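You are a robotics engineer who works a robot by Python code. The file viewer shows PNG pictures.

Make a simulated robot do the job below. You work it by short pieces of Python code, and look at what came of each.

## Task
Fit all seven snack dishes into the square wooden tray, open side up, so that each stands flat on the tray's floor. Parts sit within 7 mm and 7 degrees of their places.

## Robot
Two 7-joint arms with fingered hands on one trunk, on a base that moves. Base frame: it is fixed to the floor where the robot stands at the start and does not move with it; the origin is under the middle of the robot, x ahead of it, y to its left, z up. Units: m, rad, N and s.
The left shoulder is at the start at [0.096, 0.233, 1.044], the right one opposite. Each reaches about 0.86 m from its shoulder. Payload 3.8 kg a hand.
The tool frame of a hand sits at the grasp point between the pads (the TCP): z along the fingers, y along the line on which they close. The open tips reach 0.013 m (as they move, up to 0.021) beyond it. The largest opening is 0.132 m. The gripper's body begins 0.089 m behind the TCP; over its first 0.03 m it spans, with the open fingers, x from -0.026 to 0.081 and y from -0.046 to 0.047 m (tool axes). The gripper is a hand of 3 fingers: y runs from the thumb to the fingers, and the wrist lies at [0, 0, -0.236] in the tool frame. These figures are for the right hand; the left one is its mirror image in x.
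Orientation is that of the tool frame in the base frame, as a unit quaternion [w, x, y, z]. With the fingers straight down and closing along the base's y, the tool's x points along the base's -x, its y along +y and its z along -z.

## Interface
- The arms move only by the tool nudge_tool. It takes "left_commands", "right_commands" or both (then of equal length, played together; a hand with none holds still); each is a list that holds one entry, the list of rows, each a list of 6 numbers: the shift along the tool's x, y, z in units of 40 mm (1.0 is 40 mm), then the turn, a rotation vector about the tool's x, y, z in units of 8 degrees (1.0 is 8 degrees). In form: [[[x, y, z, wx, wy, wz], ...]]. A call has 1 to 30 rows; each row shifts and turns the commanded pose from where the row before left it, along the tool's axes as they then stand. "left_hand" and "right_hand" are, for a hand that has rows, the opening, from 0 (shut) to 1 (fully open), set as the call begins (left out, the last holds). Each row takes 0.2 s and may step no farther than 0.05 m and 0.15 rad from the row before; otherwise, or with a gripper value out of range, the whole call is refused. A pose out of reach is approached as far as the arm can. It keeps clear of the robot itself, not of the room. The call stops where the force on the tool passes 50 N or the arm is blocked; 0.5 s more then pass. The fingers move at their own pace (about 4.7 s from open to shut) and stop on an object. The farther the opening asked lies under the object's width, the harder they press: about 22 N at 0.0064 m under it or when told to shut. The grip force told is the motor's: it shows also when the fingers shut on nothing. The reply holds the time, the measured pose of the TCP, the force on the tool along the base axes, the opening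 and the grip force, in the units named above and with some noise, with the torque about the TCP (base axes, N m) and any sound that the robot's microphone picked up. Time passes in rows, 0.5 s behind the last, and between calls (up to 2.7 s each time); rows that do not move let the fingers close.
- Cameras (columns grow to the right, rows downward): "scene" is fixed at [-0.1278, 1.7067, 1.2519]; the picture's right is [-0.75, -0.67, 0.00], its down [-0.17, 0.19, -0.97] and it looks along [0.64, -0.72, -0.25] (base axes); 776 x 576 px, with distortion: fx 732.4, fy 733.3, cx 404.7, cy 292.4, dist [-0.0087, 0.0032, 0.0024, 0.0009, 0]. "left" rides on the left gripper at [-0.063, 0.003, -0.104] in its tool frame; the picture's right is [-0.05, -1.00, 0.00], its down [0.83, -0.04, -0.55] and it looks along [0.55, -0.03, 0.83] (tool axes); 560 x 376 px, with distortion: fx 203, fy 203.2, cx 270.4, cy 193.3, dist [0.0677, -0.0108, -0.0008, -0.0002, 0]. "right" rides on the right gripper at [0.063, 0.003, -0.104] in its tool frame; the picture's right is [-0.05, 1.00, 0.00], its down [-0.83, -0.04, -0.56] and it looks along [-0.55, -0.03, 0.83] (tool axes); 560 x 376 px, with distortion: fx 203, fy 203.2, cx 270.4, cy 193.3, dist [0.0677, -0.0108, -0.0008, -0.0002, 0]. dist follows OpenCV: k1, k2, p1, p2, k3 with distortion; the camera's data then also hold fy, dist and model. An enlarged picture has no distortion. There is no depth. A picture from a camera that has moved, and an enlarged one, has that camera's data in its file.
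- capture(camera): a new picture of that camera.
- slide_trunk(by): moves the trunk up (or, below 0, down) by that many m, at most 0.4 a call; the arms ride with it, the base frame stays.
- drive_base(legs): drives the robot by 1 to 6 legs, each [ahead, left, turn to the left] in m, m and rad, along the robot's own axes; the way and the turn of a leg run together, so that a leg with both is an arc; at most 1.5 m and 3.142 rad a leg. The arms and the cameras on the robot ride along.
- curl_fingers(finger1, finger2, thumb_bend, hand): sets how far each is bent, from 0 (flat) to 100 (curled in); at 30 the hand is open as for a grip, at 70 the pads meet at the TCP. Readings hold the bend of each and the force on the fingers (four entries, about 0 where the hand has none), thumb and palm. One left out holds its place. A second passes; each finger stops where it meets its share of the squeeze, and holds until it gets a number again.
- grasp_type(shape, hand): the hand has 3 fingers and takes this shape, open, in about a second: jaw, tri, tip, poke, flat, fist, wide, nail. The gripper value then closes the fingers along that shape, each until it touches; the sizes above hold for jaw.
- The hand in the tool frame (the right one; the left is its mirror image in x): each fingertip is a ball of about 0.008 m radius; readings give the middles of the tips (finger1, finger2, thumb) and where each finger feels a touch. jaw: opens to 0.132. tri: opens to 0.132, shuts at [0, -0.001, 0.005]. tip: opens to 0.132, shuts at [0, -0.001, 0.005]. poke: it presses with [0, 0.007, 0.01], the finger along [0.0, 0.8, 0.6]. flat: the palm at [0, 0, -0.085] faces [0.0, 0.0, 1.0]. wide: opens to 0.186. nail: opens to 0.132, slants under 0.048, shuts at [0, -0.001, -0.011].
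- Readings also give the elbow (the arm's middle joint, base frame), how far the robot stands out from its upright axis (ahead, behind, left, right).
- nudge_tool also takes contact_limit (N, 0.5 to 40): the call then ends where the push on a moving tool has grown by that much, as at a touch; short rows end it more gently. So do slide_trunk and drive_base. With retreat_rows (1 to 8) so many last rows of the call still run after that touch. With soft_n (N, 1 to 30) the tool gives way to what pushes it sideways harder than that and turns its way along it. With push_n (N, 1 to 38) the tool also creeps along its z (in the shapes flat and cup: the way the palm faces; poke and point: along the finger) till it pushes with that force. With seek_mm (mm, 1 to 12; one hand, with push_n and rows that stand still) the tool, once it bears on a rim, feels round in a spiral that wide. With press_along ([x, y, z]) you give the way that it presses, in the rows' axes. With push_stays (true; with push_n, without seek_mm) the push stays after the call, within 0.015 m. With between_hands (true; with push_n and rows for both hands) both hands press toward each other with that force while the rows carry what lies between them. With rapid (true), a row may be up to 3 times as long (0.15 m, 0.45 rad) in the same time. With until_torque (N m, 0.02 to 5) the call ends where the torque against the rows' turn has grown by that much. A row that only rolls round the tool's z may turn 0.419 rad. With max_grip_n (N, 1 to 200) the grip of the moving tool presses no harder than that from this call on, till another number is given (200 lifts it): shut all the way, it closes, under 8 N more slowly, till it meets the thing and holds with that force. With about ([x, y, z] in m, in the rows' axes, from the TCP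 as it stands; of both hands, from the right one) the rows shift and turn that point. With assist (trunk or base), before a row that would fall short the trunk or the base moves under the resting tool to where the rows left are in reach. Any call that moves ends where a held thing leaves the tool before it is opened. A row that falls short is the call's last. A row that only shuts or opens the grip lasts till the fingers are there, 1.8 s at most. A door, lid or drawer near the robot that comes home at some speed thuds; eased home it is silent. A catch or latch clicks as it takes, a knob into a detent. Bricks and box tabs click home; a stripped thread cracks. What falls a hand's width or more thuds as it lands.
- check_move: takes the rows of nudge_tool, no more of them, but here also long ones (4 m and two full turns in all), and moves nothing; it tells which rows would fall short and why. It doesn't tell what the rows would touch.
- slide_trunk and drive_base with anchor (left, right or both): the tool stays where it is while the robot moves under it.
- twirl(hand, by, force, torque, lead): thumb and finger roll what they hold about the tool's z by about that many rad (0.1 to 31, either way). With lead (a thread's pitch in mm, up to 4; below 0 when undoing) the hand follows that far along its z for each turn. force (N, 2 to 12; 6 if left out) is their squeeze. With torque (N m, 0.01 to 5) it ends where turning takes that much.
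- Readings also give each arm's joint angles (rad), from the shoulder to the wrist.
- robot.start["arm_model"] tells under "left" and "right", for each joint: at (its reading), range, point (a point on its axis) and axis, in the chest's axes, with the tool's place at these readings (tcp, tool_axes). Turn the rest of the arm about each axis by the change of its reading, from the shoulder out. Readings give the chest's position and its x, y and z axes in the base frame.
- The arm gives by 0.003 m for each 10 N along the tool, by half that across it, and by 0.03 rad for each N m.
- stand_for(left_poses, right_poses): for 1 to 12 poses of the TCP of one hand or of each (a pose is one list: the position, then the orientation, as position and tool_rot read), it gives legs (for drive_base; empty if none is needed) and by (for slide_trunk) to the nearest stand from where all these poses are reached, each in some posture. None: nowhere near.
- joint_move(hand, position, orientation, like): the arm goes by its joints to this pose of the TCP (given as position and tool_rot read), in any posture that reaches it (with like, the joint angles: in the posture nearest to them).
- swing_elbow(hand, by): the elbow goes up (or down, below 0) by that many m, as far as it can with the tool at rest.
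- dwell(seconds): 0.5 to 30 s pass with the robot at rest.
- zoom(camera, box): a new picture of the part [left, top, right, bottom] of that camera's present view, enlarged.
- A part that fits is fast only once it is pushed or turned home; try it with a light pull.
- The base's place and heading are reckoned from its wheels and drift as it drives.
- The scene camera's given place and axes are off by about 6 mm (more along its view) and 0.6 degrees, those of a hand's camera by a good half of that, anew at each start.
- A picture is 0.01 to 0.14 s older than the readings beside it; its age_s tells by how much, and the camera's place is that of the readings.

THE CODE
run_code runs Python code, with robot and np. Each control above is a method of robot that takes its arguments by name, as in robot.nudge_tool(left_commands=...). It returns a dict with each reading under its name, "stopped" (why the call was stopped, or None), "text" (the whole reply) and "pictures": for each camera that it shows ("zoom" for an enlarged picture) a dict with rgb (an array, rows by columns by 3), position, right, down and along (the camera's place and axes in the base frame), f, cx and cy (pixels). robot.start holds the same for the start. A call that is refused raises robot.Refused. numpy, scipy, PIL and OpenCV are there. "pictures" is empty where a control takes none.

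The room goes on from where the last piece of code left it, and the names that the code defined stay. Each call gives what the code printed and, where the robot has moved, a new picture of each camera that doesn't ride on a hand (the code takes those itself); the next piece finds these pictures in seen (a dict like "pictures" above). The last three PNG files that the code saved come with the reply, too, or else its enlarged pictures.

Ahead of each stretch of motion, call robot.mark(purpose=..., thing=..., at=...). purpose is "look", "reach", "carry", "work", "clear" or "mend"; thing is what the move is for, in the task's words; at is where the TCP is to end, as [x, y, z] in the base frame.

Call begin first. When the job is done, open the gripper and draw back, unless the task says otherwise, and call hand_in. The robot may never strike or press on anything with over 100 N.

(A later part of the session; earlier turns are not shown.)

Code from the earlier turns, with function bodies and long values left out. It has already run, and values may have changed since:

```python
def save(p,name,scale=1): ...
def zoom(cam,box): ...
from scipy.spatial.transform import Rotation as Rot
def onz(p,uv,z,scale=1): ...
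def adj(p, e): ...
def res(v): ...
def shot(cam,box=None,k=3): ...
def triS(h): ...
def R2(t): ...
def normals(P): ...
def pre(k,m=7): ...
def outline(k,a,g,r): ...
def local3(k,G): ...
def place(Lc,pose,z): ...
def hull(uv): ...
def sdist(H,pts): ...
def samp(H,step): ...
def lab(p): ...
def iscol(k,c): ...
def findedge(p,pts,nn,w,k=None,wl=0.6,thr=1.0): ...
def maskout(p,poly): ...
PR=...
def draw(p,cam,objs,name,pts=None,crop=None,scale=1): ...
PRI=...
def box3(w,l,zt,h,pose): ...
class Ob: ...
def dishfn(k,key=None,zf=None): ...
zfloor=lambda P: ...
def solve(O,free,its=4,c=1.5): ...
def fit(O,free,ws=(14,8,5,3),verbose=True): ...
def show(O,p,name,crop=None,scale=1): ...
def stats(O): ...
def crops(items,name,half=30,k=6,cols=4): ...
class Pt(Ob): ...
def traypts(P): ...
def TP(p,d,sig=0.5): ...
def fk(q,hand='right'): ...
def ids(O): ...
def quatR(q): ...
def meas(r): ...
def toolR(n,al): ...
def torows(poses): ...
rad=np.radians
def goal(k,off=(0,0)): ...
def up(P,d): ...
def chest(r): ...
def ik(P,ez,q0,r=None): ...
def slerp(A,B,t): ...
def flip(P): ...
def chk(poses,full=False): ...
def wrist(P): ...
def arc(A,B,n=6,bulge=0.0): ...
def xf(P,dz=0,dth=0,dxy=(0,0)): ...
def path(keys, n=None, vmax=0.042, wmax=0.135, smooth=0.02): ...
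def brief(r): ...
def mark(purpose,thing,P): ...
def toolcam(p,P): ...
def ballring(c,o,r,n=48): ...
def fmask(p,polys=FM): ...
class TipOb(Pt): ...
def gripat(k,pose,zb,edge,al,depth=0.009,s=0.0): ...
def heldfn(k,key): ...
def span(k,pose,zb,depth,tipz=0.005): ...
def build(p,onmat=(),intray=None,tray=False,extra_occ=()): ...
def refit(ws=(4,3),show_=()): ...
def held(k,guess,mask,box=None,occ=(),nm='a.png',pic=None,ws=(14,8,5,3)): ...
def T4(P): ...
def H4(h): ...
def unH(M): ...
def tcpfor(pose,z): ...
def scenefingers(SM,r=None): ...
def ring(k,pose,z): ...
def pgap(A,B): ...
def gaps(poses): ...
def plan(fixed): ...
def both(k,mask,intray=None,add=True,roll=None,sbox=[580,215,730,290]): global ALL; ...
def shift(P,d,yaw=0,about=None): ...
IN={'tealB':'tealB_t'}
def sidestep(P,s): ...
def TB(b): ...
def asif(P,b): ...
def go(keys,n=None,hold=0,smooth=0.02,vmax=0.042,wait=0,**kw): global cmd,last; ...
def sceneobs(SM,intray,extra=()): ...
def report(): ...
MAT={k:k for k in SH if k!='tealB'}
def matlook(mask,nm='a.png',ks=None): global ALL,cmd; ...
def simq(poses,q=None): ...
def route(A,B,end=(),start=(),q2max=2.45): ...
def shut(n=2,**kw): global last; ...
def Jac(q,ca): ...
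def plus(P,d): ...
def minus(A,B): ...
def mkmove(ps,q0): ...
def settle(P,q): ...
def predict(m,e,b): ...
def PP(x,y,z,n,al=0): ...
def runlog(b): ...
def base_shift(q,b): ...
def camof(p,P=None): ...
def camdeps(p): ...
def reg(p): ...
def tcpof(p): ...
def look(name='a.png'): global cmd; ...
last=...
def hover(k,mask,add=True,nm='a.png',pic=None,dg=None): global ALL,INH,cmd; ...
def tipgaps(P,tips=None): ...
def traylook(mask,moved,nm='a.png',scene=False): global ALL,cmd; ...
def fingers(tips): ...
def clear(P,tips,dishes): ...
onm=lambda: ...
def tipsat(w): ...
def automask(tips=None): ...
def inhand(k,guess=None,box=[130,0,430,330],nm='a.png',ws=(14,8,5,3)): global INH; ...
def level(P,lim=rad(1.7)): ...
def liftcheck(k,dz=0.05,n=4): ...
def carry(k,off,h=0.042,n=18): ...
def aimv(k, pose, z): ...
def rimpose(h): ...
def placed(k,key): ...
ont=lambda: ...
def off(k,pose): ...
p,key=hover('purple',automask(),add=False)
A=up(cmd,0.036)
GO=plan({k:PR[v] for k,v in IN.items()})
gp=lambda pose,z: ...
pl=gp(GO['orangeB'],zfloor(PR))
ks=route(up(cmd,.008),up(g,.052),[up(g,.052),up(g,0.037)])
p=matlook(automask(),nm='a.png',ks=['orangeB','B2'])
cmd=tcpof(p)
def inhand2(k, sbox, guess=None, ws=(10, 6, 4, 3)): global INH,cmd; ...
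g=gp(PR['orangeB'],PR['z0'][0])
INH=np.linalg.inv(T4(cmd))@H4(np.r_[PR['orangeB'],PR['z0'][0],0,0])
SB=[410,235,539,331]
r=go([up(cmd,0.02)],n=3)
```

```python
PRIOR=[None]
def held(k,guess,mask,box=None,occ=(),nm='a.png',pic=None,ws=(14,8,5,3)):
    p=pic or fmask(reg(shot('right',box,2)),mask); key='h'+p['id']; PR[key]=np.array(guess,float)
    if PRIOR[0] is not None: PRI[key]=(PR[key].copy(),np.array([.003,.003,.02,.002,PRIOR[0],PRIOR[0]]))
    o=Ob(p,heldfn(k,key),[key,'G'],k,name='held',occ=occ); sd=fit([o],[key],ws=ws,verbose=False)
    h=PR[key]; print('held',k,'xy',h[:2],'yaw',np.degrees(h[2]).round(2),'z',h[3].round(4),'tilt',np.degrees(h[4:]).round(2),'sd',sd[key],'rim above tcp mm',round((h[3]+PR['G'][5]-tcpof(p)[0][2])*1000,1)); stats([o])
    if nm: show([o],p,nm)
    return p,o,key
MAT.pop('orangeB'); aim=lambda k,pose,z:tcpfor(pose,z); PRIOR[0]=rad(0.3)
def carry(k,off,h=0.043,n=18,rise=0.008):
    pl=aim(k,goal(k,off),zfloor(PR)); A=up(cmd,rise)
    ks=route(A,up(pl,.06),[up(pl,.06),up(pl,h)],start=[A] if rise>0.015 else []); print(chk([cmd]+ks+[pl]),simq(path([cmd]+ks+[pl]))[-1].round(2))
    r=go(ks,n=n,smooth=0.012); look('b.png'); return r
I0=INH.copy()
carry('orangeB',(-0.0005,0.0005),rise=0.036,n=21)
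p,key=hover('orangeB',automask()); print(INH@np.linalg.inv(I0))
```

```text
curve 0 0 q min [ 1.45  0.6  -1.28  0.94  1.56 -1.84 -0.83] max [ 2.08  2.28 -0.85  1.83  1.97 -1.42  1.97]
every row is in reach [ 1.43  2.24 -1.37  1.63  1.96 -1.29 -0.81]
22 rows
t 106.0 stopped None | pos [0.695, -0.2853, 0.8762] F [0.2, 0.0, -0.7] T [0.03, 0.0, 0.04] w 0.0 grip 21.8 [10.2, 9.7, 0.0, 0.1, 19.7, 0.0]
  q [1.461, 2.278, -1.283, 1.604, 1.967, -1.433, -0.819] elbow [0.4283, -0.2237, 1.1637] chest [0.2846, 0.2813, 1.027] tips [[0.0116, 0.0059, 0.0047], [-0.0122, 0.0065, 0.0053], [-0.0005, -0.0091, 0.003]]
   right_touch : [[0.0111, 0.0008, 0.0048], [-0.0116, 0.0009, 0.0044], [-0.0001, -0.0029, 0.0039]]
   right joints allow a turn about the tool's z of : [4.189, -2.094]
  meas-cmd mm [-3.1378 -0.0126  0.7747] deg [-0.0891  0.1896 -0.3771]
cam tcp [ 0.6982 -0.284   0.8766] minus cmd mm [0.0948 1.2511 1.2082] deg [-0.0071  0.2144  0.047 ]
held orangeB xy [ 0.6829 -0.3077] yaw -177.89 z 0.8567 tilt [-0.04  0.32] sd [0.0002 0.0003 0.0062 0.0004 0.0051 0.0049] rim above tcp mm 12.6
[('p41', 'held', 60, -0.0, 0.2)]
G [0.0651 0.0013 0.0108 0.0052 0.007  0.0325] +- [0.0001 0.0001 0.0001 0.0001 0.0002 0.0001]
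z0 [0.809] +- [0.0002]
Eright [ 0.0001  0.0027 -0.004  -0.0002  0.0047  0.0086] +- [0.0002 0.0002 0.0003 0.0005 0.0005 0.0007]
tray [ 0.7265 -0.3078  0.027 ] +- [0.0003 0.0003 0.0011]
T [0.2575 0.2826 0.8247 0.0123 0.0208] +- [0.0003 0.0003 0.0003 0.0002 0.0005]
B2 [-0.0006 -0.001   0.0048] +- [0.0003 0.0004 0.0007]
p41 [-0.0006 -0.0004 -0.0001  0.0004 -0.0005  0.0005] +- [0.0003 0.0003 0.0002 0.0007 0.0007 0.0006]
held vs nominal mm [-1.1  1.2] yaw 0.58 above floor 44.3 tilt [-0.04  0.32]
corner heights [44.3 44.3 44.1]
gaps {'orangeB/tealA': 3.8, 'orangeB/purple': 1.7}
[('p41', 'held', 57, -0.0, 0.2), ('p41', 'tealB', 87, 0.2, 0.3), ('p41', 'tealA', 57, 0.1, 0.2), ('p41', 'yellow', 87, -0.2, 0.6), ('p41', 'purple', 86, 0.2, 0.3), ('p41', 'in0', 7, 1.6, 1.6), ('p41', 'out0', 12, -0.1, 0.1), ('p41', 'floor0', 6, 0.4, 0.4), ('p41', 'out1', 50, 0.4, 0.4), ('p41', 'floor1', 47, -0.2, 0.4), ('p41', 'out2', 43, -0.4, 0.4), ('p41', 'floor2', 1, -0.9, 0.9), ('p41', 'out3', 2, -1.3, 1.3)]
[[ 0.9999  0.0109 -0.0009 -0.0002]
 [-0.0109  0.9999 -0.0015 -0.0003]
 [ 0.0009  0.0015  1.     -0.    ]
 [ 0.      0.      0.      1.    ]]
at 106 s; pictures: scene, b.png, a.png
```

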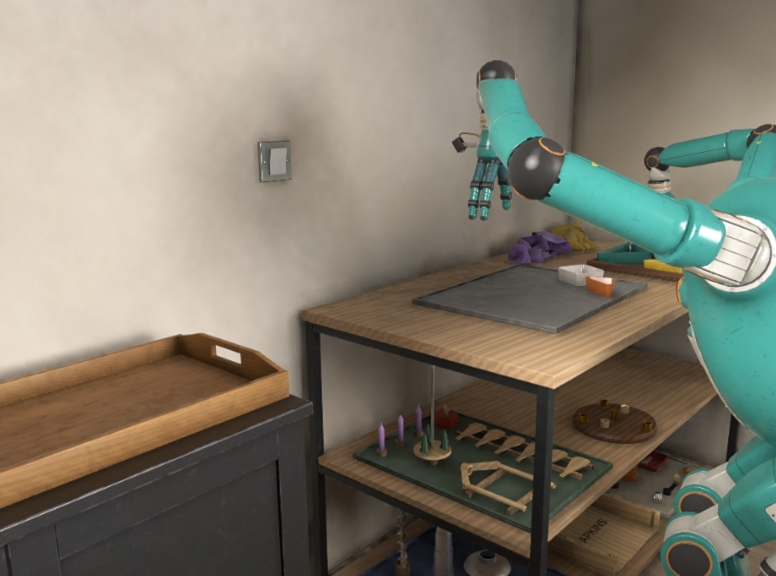

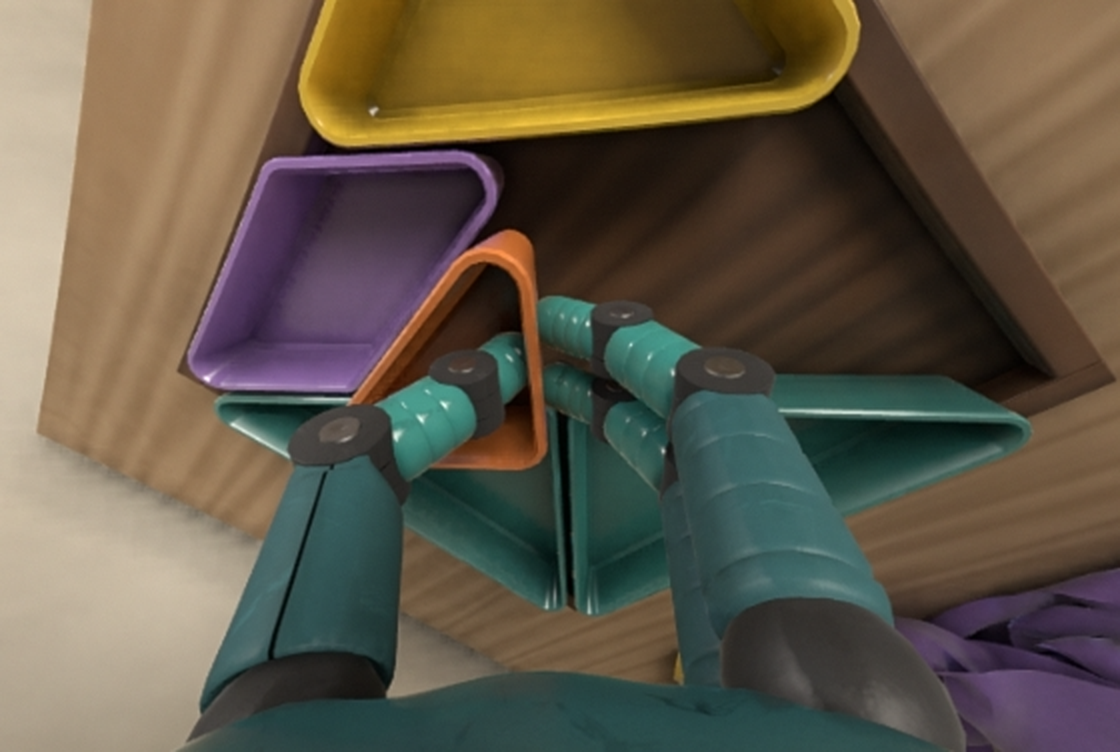

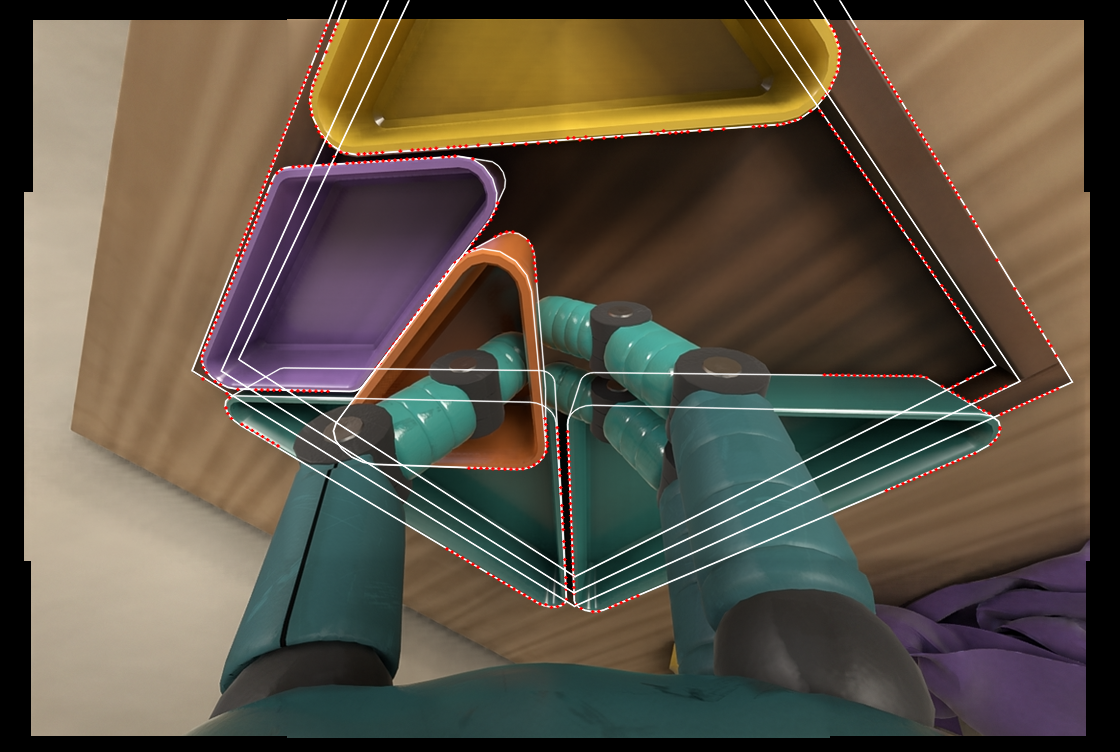

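```python
pl=aim('orangeB',goal('orangeB',(-0.0005,0.0003)),zfloor(PR)); print(minus(pl,cmd),clear(pl,last['right_fingertips'],ont()))
mark('carry','small orange snack dish',pl)
r=go([up(pl,0.036),up(pl,0.0012)],n=7,smooth=0.002,contact_limit=3); look('b.png')
p,key=hover('orangeB',automask(),add=False); print(off('orangeB',rimpose(PR[key])))
```

```text
[ 0.0008 -0.001  -0.0442  0.0006 -0.0055 -0.0102] [{}, {}, {}]
7 rows
t 108.4 stopped None | pos [0.6955, -0.2874, 0.8319] F [-0.6, 0.4, 0.4] T [-0.05, -0.03, -0.01] w 0.0 grip 22.1 [10.1, 9.7, 0.0, 0.0, 20.0, 0.0]
  q [1.473, 2.243, -1.401, 1.632, 1.946, -1.312, -0.794] elbow [0.4344, -0.2298, 1.158] chest [0.2838, 0.2795, 1.0279] tips [[0.0116, 0.0059, 0.0047], [-0.0122, 0.0065, 0.0053], [0.0, -0.0081, 0.0033]]
   right_touch : [[0.0114, 0.0018, 0.0048], [-0.0123, 0.0013, 0.0043], [0.0001, -0.0027, 0.0029]]
   right joints allow a turn about the tool's z of : [3.84, -2.094]
  meas-cmd mm [-2.5812 -2.2402 -1.6461] deg [-0.0474  0.2082 -0.2932]
cam tcp [ 0.6966 -0.286   0.8327] minus cmd mm [-1.5145 -0.8231 -0.866 ] deg [0.0005 0.3153 0.0007]
held orangeB xy [ 0.6809 -0.3094] yaw -178.48 z 0.8132 tilt [-0.04  0.38] sd [0.0002 0.0003 0.006  0.0004 0.0051 0.0048] rim above tcp mm 13.0
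[('p42', 'held', 62, 0.0, 0.3)]
held vs nominal mm [-2.5  0.3] yaw -0.02 above floor 0.8 tilt [-0.04  0.38]
corner heights [0.8 0.9 0.5]
gaps {'orangeB/tealA': 4.4, 'orangeB/purple': 0.6}
[('p42', 'held', 60, 0.0, 0.3), ('p42', 'tealB', 80, 0.4, 0.4), ('p42', 'tealA', 57, 0.1, 0.3), ('p42', 'yellow', 105, 0.4, 0.8), ('p42', 'purple', 95, -0.0, 0.4), ('p42', 'floor0', 7, 0.2, 0.3), ('p42', 'in1', 21, 0.1, 0.2), ('p42', 'out1', 27, 0.0, 0.1), ('p42', 'floor1', 49, -0.1, 0.3), ('p42', 'in2', 3, -0.9, 0.9), ('p42', 'out2', 9, -1.0, 1.0)]
[-0.0023  0.0003]
at 108 s; pictures: scene, b.png, a.png
```

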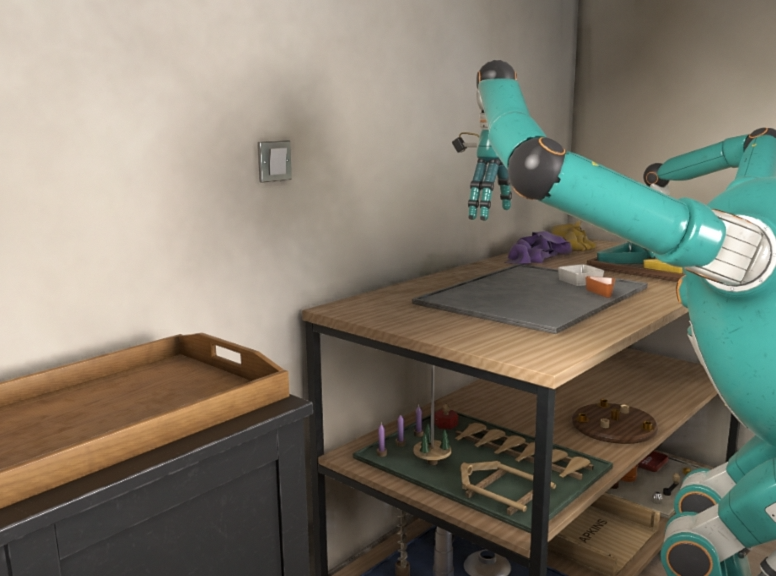

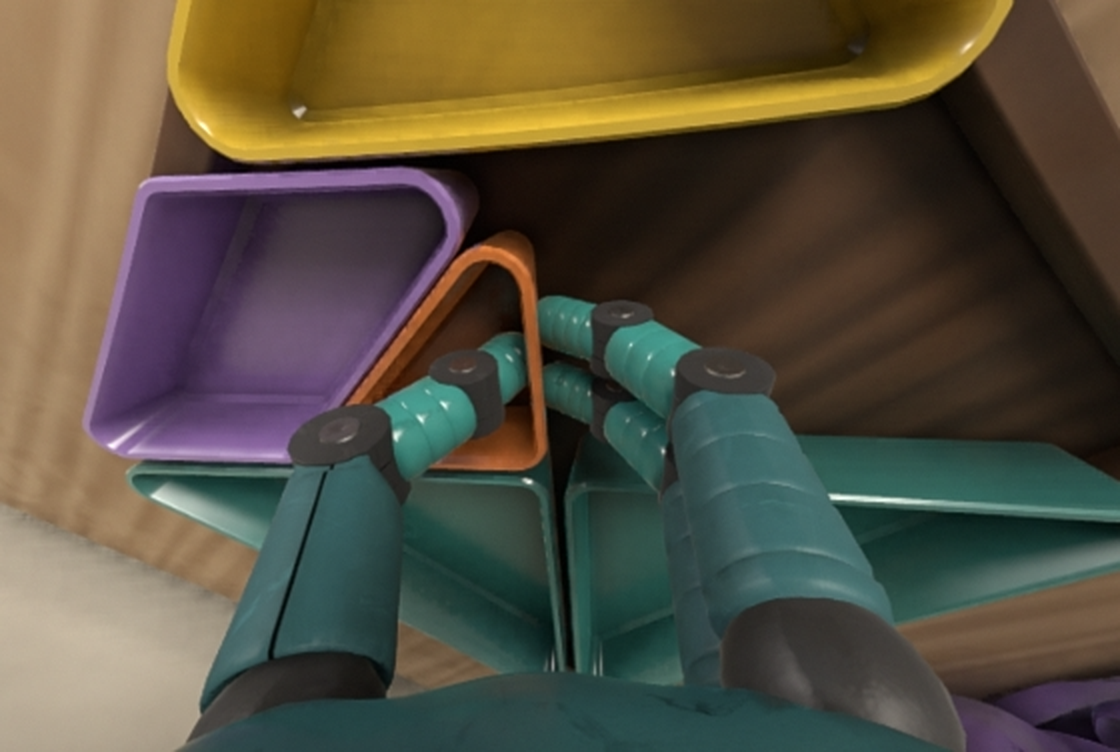

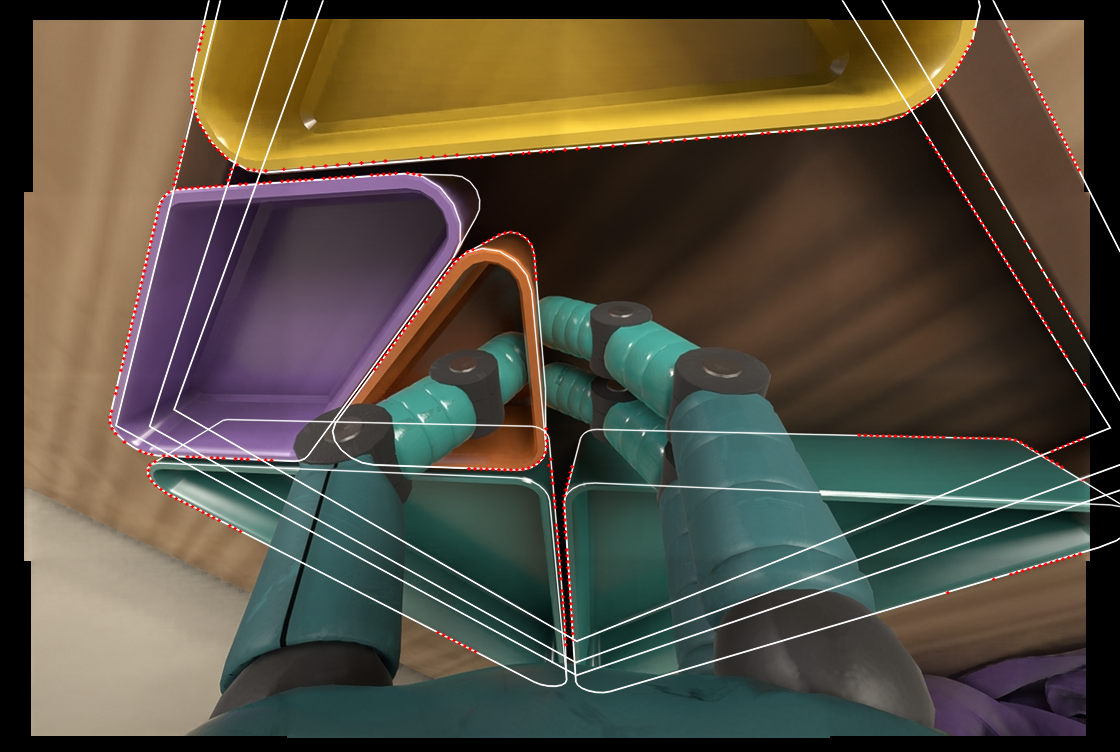

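```python
placed('orangeB',key)
A=(cmd[0]+[0,0,0.042]+0.003*cmd[1][:,1],cmd[1]); mark('clear','small orange snack dish',A)
r=go([A],n=4,wait=2,right_hand=0.1); look('b.png')
p=traylook(automask(),['orangeB','purple'])
GO=plan({k:PR[v] for k,v in IN.items()})
for al,d in ((15,0.013),(15,0.015),(18,0.014)):
    for s_ in (0,-0.005):
        P=gripat('white',GO['white'],zfloor(PR),0,rad(al),d,s=s_)
        for w in (0.0,0.016):
            out=[]
            for F in fingers(tipsat(w-0.003))[:2]:
                pts=np.array([F[0]+(F[1]-F[0])*t for t in np.linspace(0,1,6)])@P[1].T+P[0]
                yy=((pts[:,:2]-PR['tray'][:2])@R2(PR['tray'][2]))[:,1]
                out.append(round(float((np.hypot(np.maximum(PR['T'][0]/2-yy,0),np.maximum(pts[:,2]-PR['T'][2],0))-0.0098).min()*1000),1))
            print(al,d,s_,w,'to tray wall',out,clear(P,tipsat(w),ont()))
```

```text
6 rows
t 111.0 stopped None | pos [0.6964, -0.2861, 0.8759] F [0.0, 1.3, 0.1] T [-0.02, -0.01, 0.02] w 0.0185 grip 0.1 [0.0, 0.0, 0.1, 0.0, 0.0, 0.0]
  q [1.487, 2.278, -1.309, 1.604, 1.965, -1.426, -0.815] elbow [0.4234, -0.2275, 1.1653] chest [0.2839, 0.2794, 1.0279] tips [[0.012, 0.0178, 0.0045], [-0.0123, 0.0167, 0.0043], [-0.0001, -0.0191, 0.0047]]
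   right joints allow a turn about the tool's z of : [4.189, -2.094]
  meas-cmd mm [-1.9655 -2.8571  1.7259] deg [ 0.1793 -0.4831 -0.2595]
cam tcp [ 0.6966 -0.2856  0.8739] minus cmd mm [-1.7832 -2.328  -0.2441] deg [ 0.2879 -0.448  -0.048 ]
G [0.0651 0.0013 0.0108 0.0052 0.007  0.0325] +- [0.0001 0.0001 0.0001 0.0001 0.0002 0.0001]
z0 [0.809] +- [0.0002]
Eright [ 0.0002  0.0027 -0.004  -0.0001  0.0047  0.0086] +- [0.0002 0.0002 0.0003 0.0005 0.0005 0.0006]
tray [ 0.7265 -0.3079  0.0271] +- [0.0002 0.0002 0.0011]
T [0.2576 0.2826 0.8247 0.0124 0.0208] +- [0.0003 0.0003 0.0003 0.0001 0.0005]
B2 [-0.0006 -0.001   0.0049] +- [0.0003 0.0004 0.0007]
p43 [ 0.0004  0.0002 -0.0007 -0.      0.0004 -0.    ] +- [0.0002 0.0002 0.0002 0.0007 0.0006 0.0006]
[('p43', 'tealB', 74, 0.2, 0.3), ('p43', 'tealA', 68, 0.0, 0.1), ('p43', 'yellow', 91, -0.1, 0.5), ('p43', 'purple', 83, 0.0, 0.1), ('p43', 'orangeB', 67, 0.1, 0.2), ('p43', 'in0', 3, 1.8, 1.8), ('p43', 'out0', 12, -0.0, 0.0), ('p43', 'floor0', 6, 0.4, 0.4), ('p43', 'out1', 57, 0.1, 0.1), ('p43', 'floor1', 49, -0.2, 0.3), ('p43', 'out2', 53, -0.2, 0.2), ('p43', 'floor2', 1, -0.7, 0.7), ('p43', 'out3', 2, -0.6, 0.6)]
tealB off mm [0.9 0. ] deg 0.04
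tealA off mm [-1.3 -1.1] deg 0.07
yellow off mm [-0.   1.1] deg 0.02
purple off mm [-0.5  1.6] deg -0.15
orangeB off mm [-2.6  0.1] deg -0.15
{'tealB/far': 1.3, 'tealB/tealA': 4.9, 'tealA/right': 1.0, 'tealA/purple': 4.0, 'tealA/orangeB': 4.3, 'yellow/near': 2.2, 'yellow/left': 1.1, 'yellow/purple': 2.0, 'purple/near': 1.6, 'purple/orangeB': 0.4}
offsets {'orangeA': [-0.1, 0.5], 'white': [-0.5, -0.4]}
gaps {'tealB/far': 1.3, 'tealB/tealA': 4.9, 'tealB/orangeA': 3.6, 'tealB/white': 3.3, 'tealA/right': 1.0, 'tealA/purple': 4.0, 'tealA/orangeB': 4.3, 'yellow/near': 2.2, 'yellow/left': 1.1, 'yellow/purple': 2.0, 'yellow/white': 3.3, 'purple/near': 1.6, 'purple/orangeB': 0.4, 'orangeB/white': 3.7, 'orangeA/left': 1.7, 'orangeA/white': 3.6, 'white/left': 7.7}
15 0.013 0 0.0 to tray wall [2.8, 15.1] [{}, {}, {}]
15 0.013 0 0.016 to tray wall [-0.2, 10.0] [{}, {}, {}]
15 0.013 -0.005 0.0 to tray wall [4.7, 18.3] [{}, {}, {}]
15 0.013 -0.005 0.016 to tray wall [1.2, 13.1] [{}, {}, {}]
15 0.015 0 0.0 to tray wall [1.1, 14.4] [{}, {}, {}]
15 0.015 0 0.016 to tray wall [-2.0, 9.2] [{}, {}, {}]
15 0.015 -0.005 0.0 to tray wall [3.3, 17.8] [{}, {}, {}]
15 0.015 -0.005 0.016 to tray wall [-0.6, 12.5] [{}, {}, {}]
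18 0.014 0 0.0 to tray wall [0.5, 14.0] [{}, {}, {}]
18 0.014 0 0.016 to tray wall [-2.7, 8.7] [{}, {}, {}]
18 0.014 -0.005 0.0 to tray wall [2.7, 17.4] [{}, {}, {}]
18 0.014 -0.005 0.016 to tray wall [-1.5, 12.0] [{}, {}, {}]
at 111 s; pictures: scene, b.png, a.png
```

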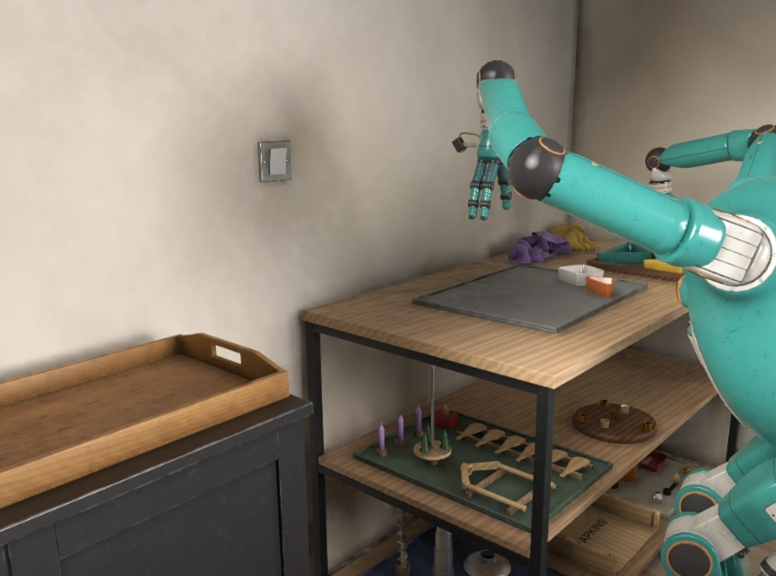

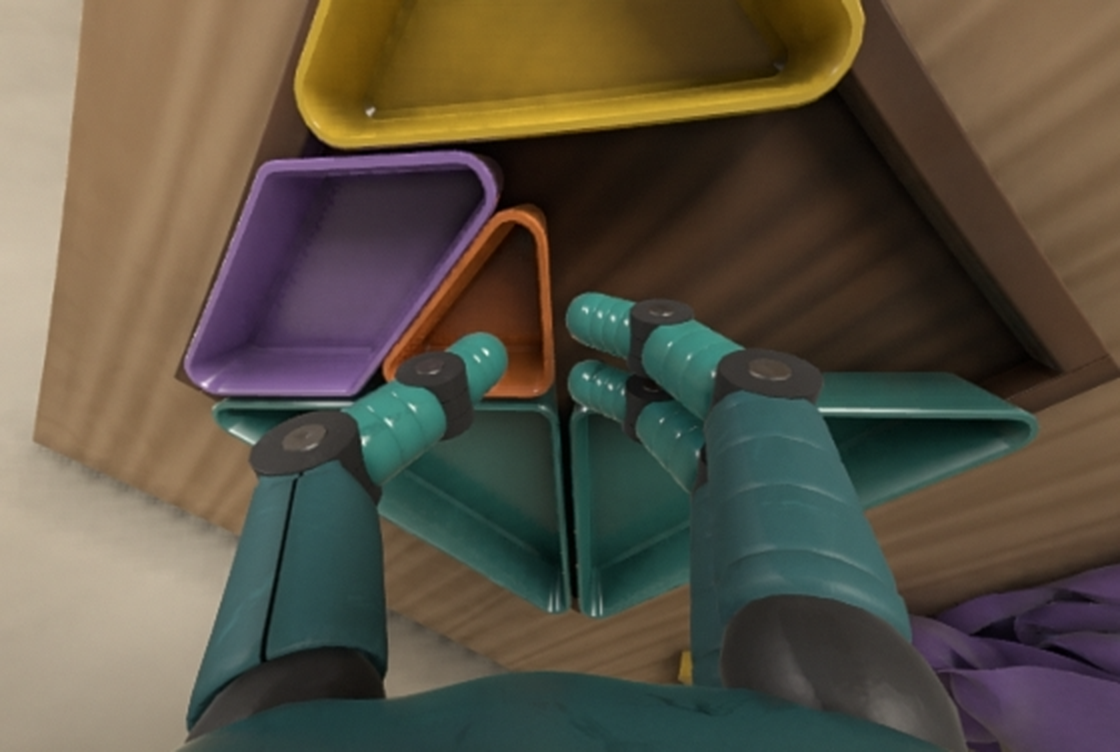

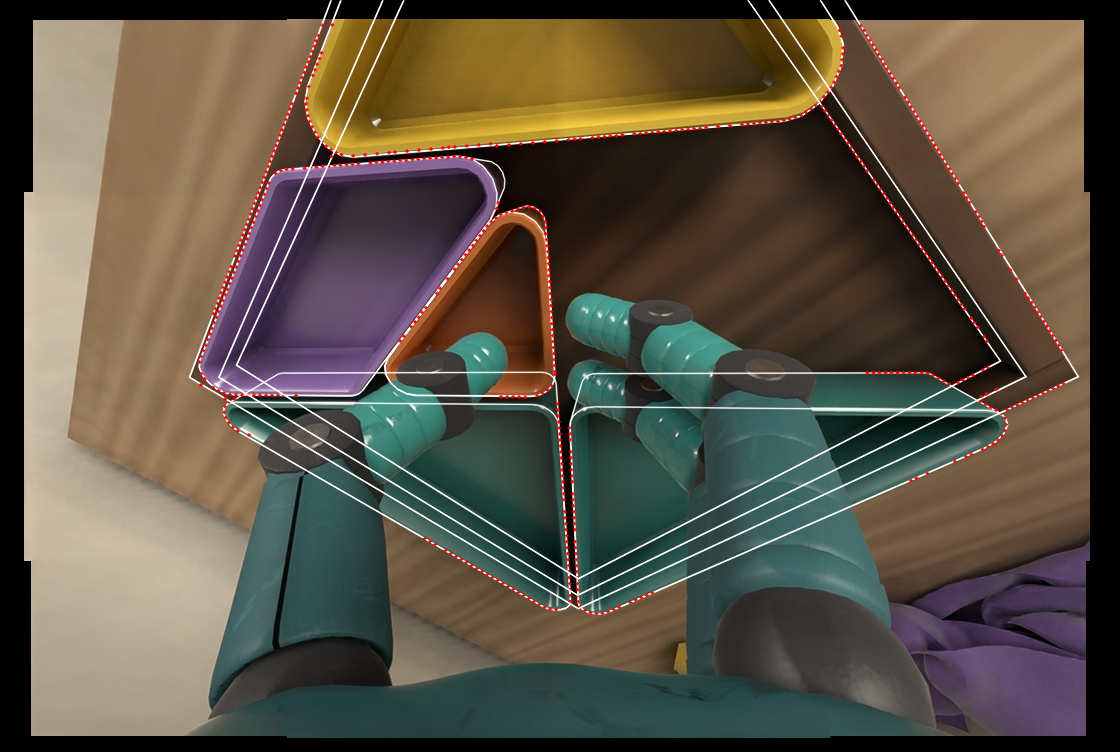

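```python
gw=lambda pose,z:gripat('white',pose,z,0,rad(16),0.014,s=-0.007)
wp=lambda:PR['white']+[0,0,np.pi/2]
g=gw(wp(),PR['z0'][0]); pl=gw(GO['white'],zfloor(PR))
print(clear(g,tipsat(.016),onm()),clear(up(g,.014),tipsat(.016),onm()))
ks=route(up(cmd,.005),up(g,.052),[up(g,.052),up(g,0.037)])
print(chk([cmd]+ks+[g,up(g,.055),up(pl,.055),pl]))
mark('reach','white square snack dish',g)
r=go(ks,smooth=0.015); look('b.png'); p=matlook(automask(),nm='a.png',ks=['white','B2'])
g=gw(wp(),PR['z0'][0]); print(minus(g,cmd))
assert np.linalg.norm(minus(g,cmd)[:2])<0.006
r=go([(g[0]+[0,0,0.022]+0.0008*g[1][:,1],g[1]),g],n=5,smooth=0.003); look('b.png')
assert r['stopped'] is None and np.linalg.norm(r['right_wrist_force'])<3
INH=np.linalg.inv(T4(cmd))@H4(np.r_[wp(),PR['z0'][0],0,0]); PRIOR[0]=None
shut(); look('b.png'); SB=[520,220,649,316]; inhand2('white',SB)
```

```text
[{'white': 7.5}, {'white': 7.5}, {'white': 8.1}] [{'white': 5.8}, {'white': 5.8}, {'white': 10.3}]
curve 0 0 q min [ 1.49  1.37 -1.31  1.6   1.6  -2.01 -0.82] max [ 1.76  2.28 -0.92  1.85  1.96 -1.43 -0.17]
every row is in reach
13 rows
t 113.9 stopped None | pos [0.8057, 0.0565, 0.8674] F [-0.5, 0.4, -0.1] T [0.0, -0.01, -0.01] w 0.0185 grip 0.0 [0.0, 0.1, 0.0, 0.0, 0.0, 0.0]
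  q [1.923, 1.407, -1.204, 1.714, 1.669, -1.897, -0.173] elbow [0.6505, -0.1183, 1.0786] chest [0.2834, 0.2791, 1.0269] tips [[0.012, 0.0178, 0.0045], [-0.0123, 0.0167, 0.0043], [-0.0001, -0.0191, 0.0047]]
   right joints allow a turn about the tool's z of : [3.142, -2.793]
  meas-cmd mm [ 1.7888  0.6875 -1.7487] deg [-0.3007 -0.0393 -0.3163]
cam tcp [0.8065 0.058  0.8663] minus cmd mm [ 2.5881  2.1613 -2.8421] deg [-0.1841  0.0236  0.0361]
G [0.0651 0.0013 0.0108 0.0052 0.007  0.0325] +- [0.0001 0.0001 0.0001 0.0001 0.0002 0.0001]
z0 [0.809] +- [0.0002]
Eright [ 0.0002  0.0027 -0.0042 -0.0001  0.0049  0.0084] +- [0.0002 0.0002 0.0003 0.0005 0.0005 0.0006]
tray [ 0.7265 -0.3078  0.0273] +- [0.0002 0.0002 0.001 ]
T [0.2576 0.2826 0.8248 0.0124 0.0209] +- [0.0003 0.0003 0.0003 0.0001 0.0005]
p44 [-0.0001 -0.0006 -0.0005  0.0003 -0.0001  0.0001] +- [0.0003 0.0003 0.0003 0.0008 0.0008 0.0008]
white [ 0.7816  0.0186 -0.3811] +- [0.0003 0.0003 0.0029]
B2 [-0.0006 -0.001   0.0049] +- [0.0003 0.0004 0.0007]
[('p44', 'orangeA', 7, 0.1, 0.5), ('p44', 'white', 105, -0.1, 0.1)]
[-0.0016 -0.0025 -0.0342  0.0031 -0.0007  0.001 ]
5 rows
t 115.4 stopped None | pos [0.8051, 0.0518, 0.8335] F [-0.2, -0.2, 0.6] T [0.01, -0.02, 0.01] w 0.0185 grip 0.1 [0.0, 0.0, 0.1, 0.0, 0.0, 0.0]
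  q [1.854, 1.412, -1.216, 1.74, 1.632, -1.827, -0.168] elbow [0.6483, -0.1244, 1.0644] chest [0.2833, 0.2792, 1.0269] tips [[0.012, 0.0178, 0.0045], [-0.0123, 0.0167, 0.0043], [-0.0001, -0.0191, 0.0047]]
   right joints allow a turn about the tool's z of : [3.142, -2.793]
  meas-cmd mm [ 1.0584 -4.0129  1.3316] deg [-0.3007 -0.0395 -0.3987]
cam tcp [0.8034 0.0535 0.8328] minus cmd mm [-0.6428 -2.3065  0.6679] deg [-0.2232 -0.091  -0.0785]
t 116.9 stopped None | pos [0.8051, 0.0519, 0.8332] F [-0.3, -0.4, 0.4] T [0.08, 0.0, -0.01] w 0.0 grip 22.5 [10.3, 9.8, 0.0, 0.1, 19.8, 0.0]
  q [1.852, 1.414, -1.215, 1.742, 1.632, -1.826, -0.169] elbow [0.6488, -0.1248, 1.0616] chest [0.2834, 0.2792, 1.0269] tips [[0.0119, 0.0073, 0.0052], [-0.0119, 0.0069, 0.0057], [-0.0001, -0.0081, 0.0045]]
   left_mean force : [0.28, -0.03, 0.03]
   right_mean force : [-0.03, 0.31, -0.03]
   right_touch : [[0.0104, 0.0018, 0.0052], [-0.0123, 0.0026, 0.0054], [0.0003, -0.0017, 0.0031]]
   right joints allow a turn about the tool's z of : [3.142, -2.793]
cam tcp [0.8036 0.0539 0.8324] minus cmd mm [ 0.1706  0.423  -0.4317] deg [ 0.0347 -0.0006  0.0765]
held white xy [0.7809 0.0154] yaw 68.26 z 0.8086 tilt [-2.71  0.26] sd [0.0003 0.0004 0.0042 0.0005 0.0123 0.0081] rim above tcp mm 8.7
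[('p45', 'held', 84, 0.0, 0.1)]
[('p45', 'held', 90, 0.0, 0.1), ('scene', 'held', 45, -0.2, 0.3)]
both: above mat 0.8 tilt [-0.49 -0.43] sd [0.24 0.32] slip mm [ 0.28 -2.71 -0.68] deg [ 0.34 -0.65 -0.13]
at 117 s; pictures: scene, b.png, a.png, c.png
```

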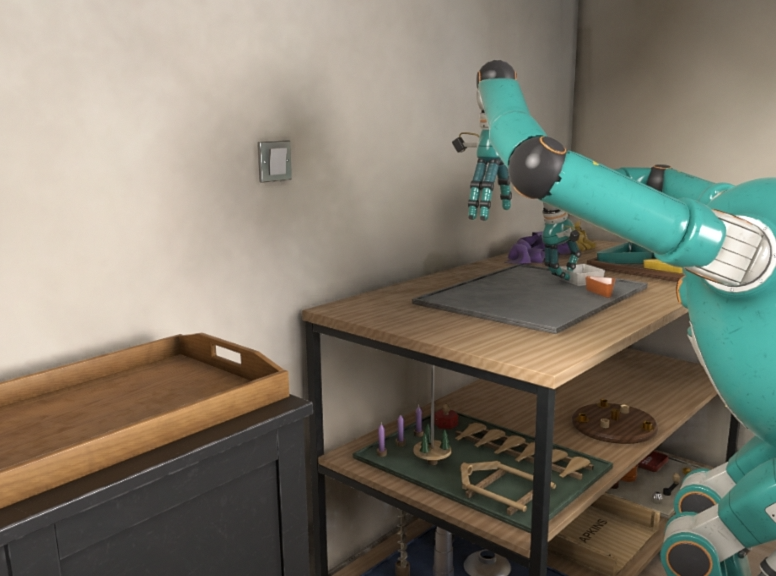

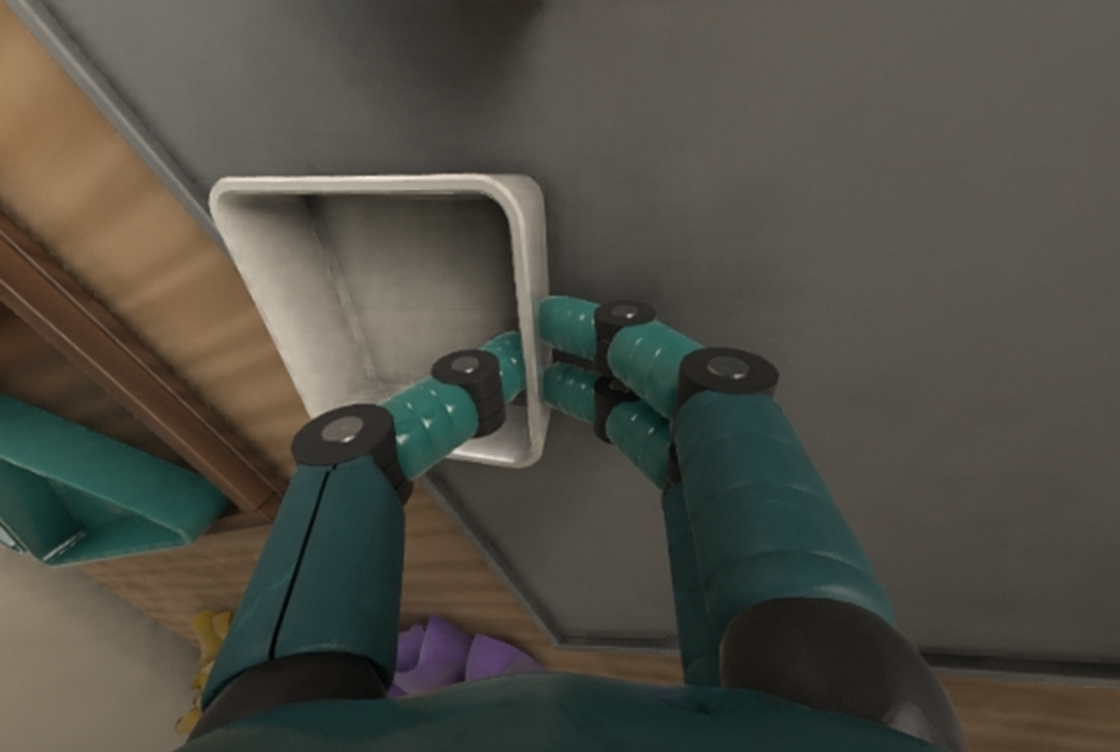

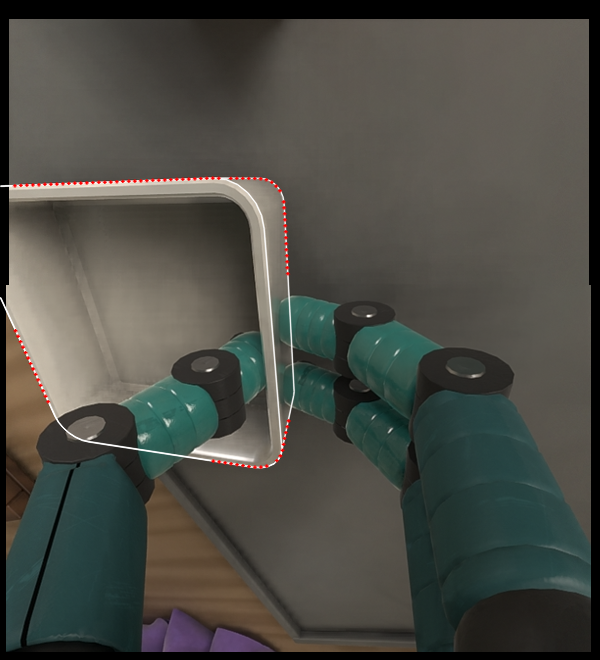

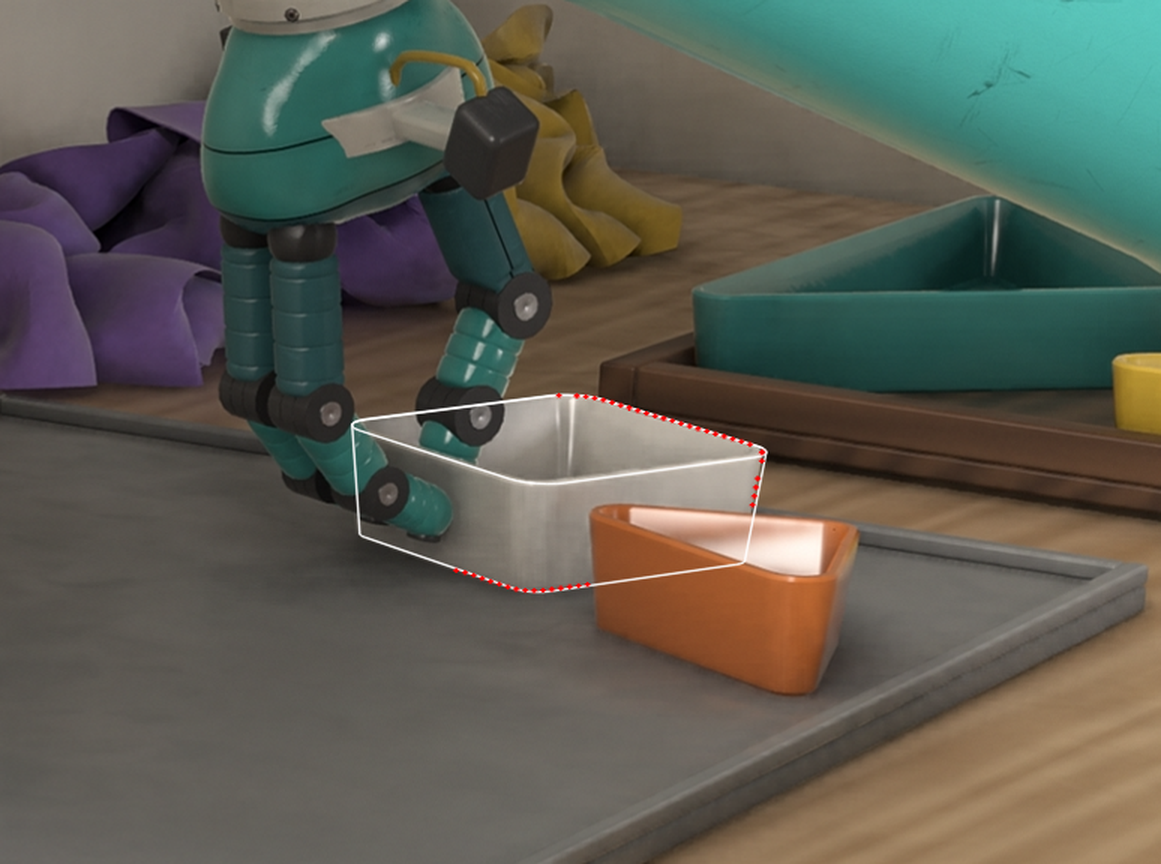

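```python
def inhand2(k,sbox,guess=None,ws=(10,6,4,3),box=[70,0,350,330]):
    global INH,cmd
    p,o,key=held(k,unH(T4(cmd)@INH) if guess is None else guess,automask(),box,nm=None,ws=ws)
    SM=shot('scene',sbox,6); SM['old']=True; scenefingers(SM)
    os_=Ob(SM,heldfn(k,key),[key,'G'],k,name='held',occ=[dishfn(kk,v) for kk,v in MAT.items() if kk!=k])
    sd=fit([o,os_],[key,p['id']],ws=ws,verbose=False); h=PR[key]; stats([o,os_]); show([o],p,'a.png'); show([os_],SM,'c.png',scale=1.5)
    cmd=tcpof(p); I=np.linalg.inv(T4(cmd))@H4(h); D_=I@np.linalg.inv(INH); INH=I
    print('both: above mat',round((h[3]-PR['z0'][0])*1000,1),'tilt',np.degrees(h[4:]).round(2),'sd',np.degrees(sd[key][4:]).round(2),'slip mm',(D_[:3,3]*1000).round(2),'deg',np.degrees(Rot.from_matrix(D_[:3,:3]).as_rotvec()).round(2))
    return h
mark('carry','white square snack dish',pl)
r=go([up(cmd,0.016)],n=3); look('b.png'); inhand2('white',SB,ws=(16,10,6,4,3))
```

```text
3 rows
t 117.8 stopped None | pos [0.8044, 0.052, 0.8489] F [0.3, 0.2, -1.1] T [0.04, -0.01, -0.02] w 0.0 grip 21.9 [10.0, 9.7, 0.0, 0.0, 19.8, 0.0]
  q [1.876, 1.419, -1.199, 1.735, 1.649, -1.861, -0.173] elbow [0.6462, -0.1272, 1.0692] chest [0.2834, 0.2792, 1.027] tips [[0.0119, 0.0073, 0.0052], [-0.0119, 0.0069, 0.0057], [-0.0001, -0.0081, 0.0045]]
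   right_touch : [[0.0113, 0.0024, 0.0058], [-0.0122, 0.0023, 0.0059], [0.0007, -0.0024, 0.0023]]
   right joints allow a turn about the tool's z of : [3.142, -2.793]
  meas-cmd mm [ 0.3933 -2.2377  0.7908] deg [ 0.2294  0.0049 -0.2782]
cam tcp [0.8044 0.0536 0.8495] minus cmd mm [ 0.4331 -0.6265  1.4325] deg [ 0.1058 -0.0507 -0.0363]
held white xy [0.782 0.015] yaw 68.45 z 0.8257 tilt [-2.94 -0.11] sd [0.0002 0.0003 0.0034 0.0003 0.01   0.0049] rim above tcp mm 8.7
[('p46', 'held', 115, 0.0, 0.2)]
[('p46', 'held', 121, 0.1, 0.2), ('scene', 'held', 47, -0.3, 0.4)]
both: above mat 16.8 tilt [-1.05 -0.96] sd [0.26 0.24] slip mm [-0.07  0.12  0.49] deg [ 0.47 -0.73 -0.  ]
at 118 s; pictures: scene, b.png, a.png, c.png
```

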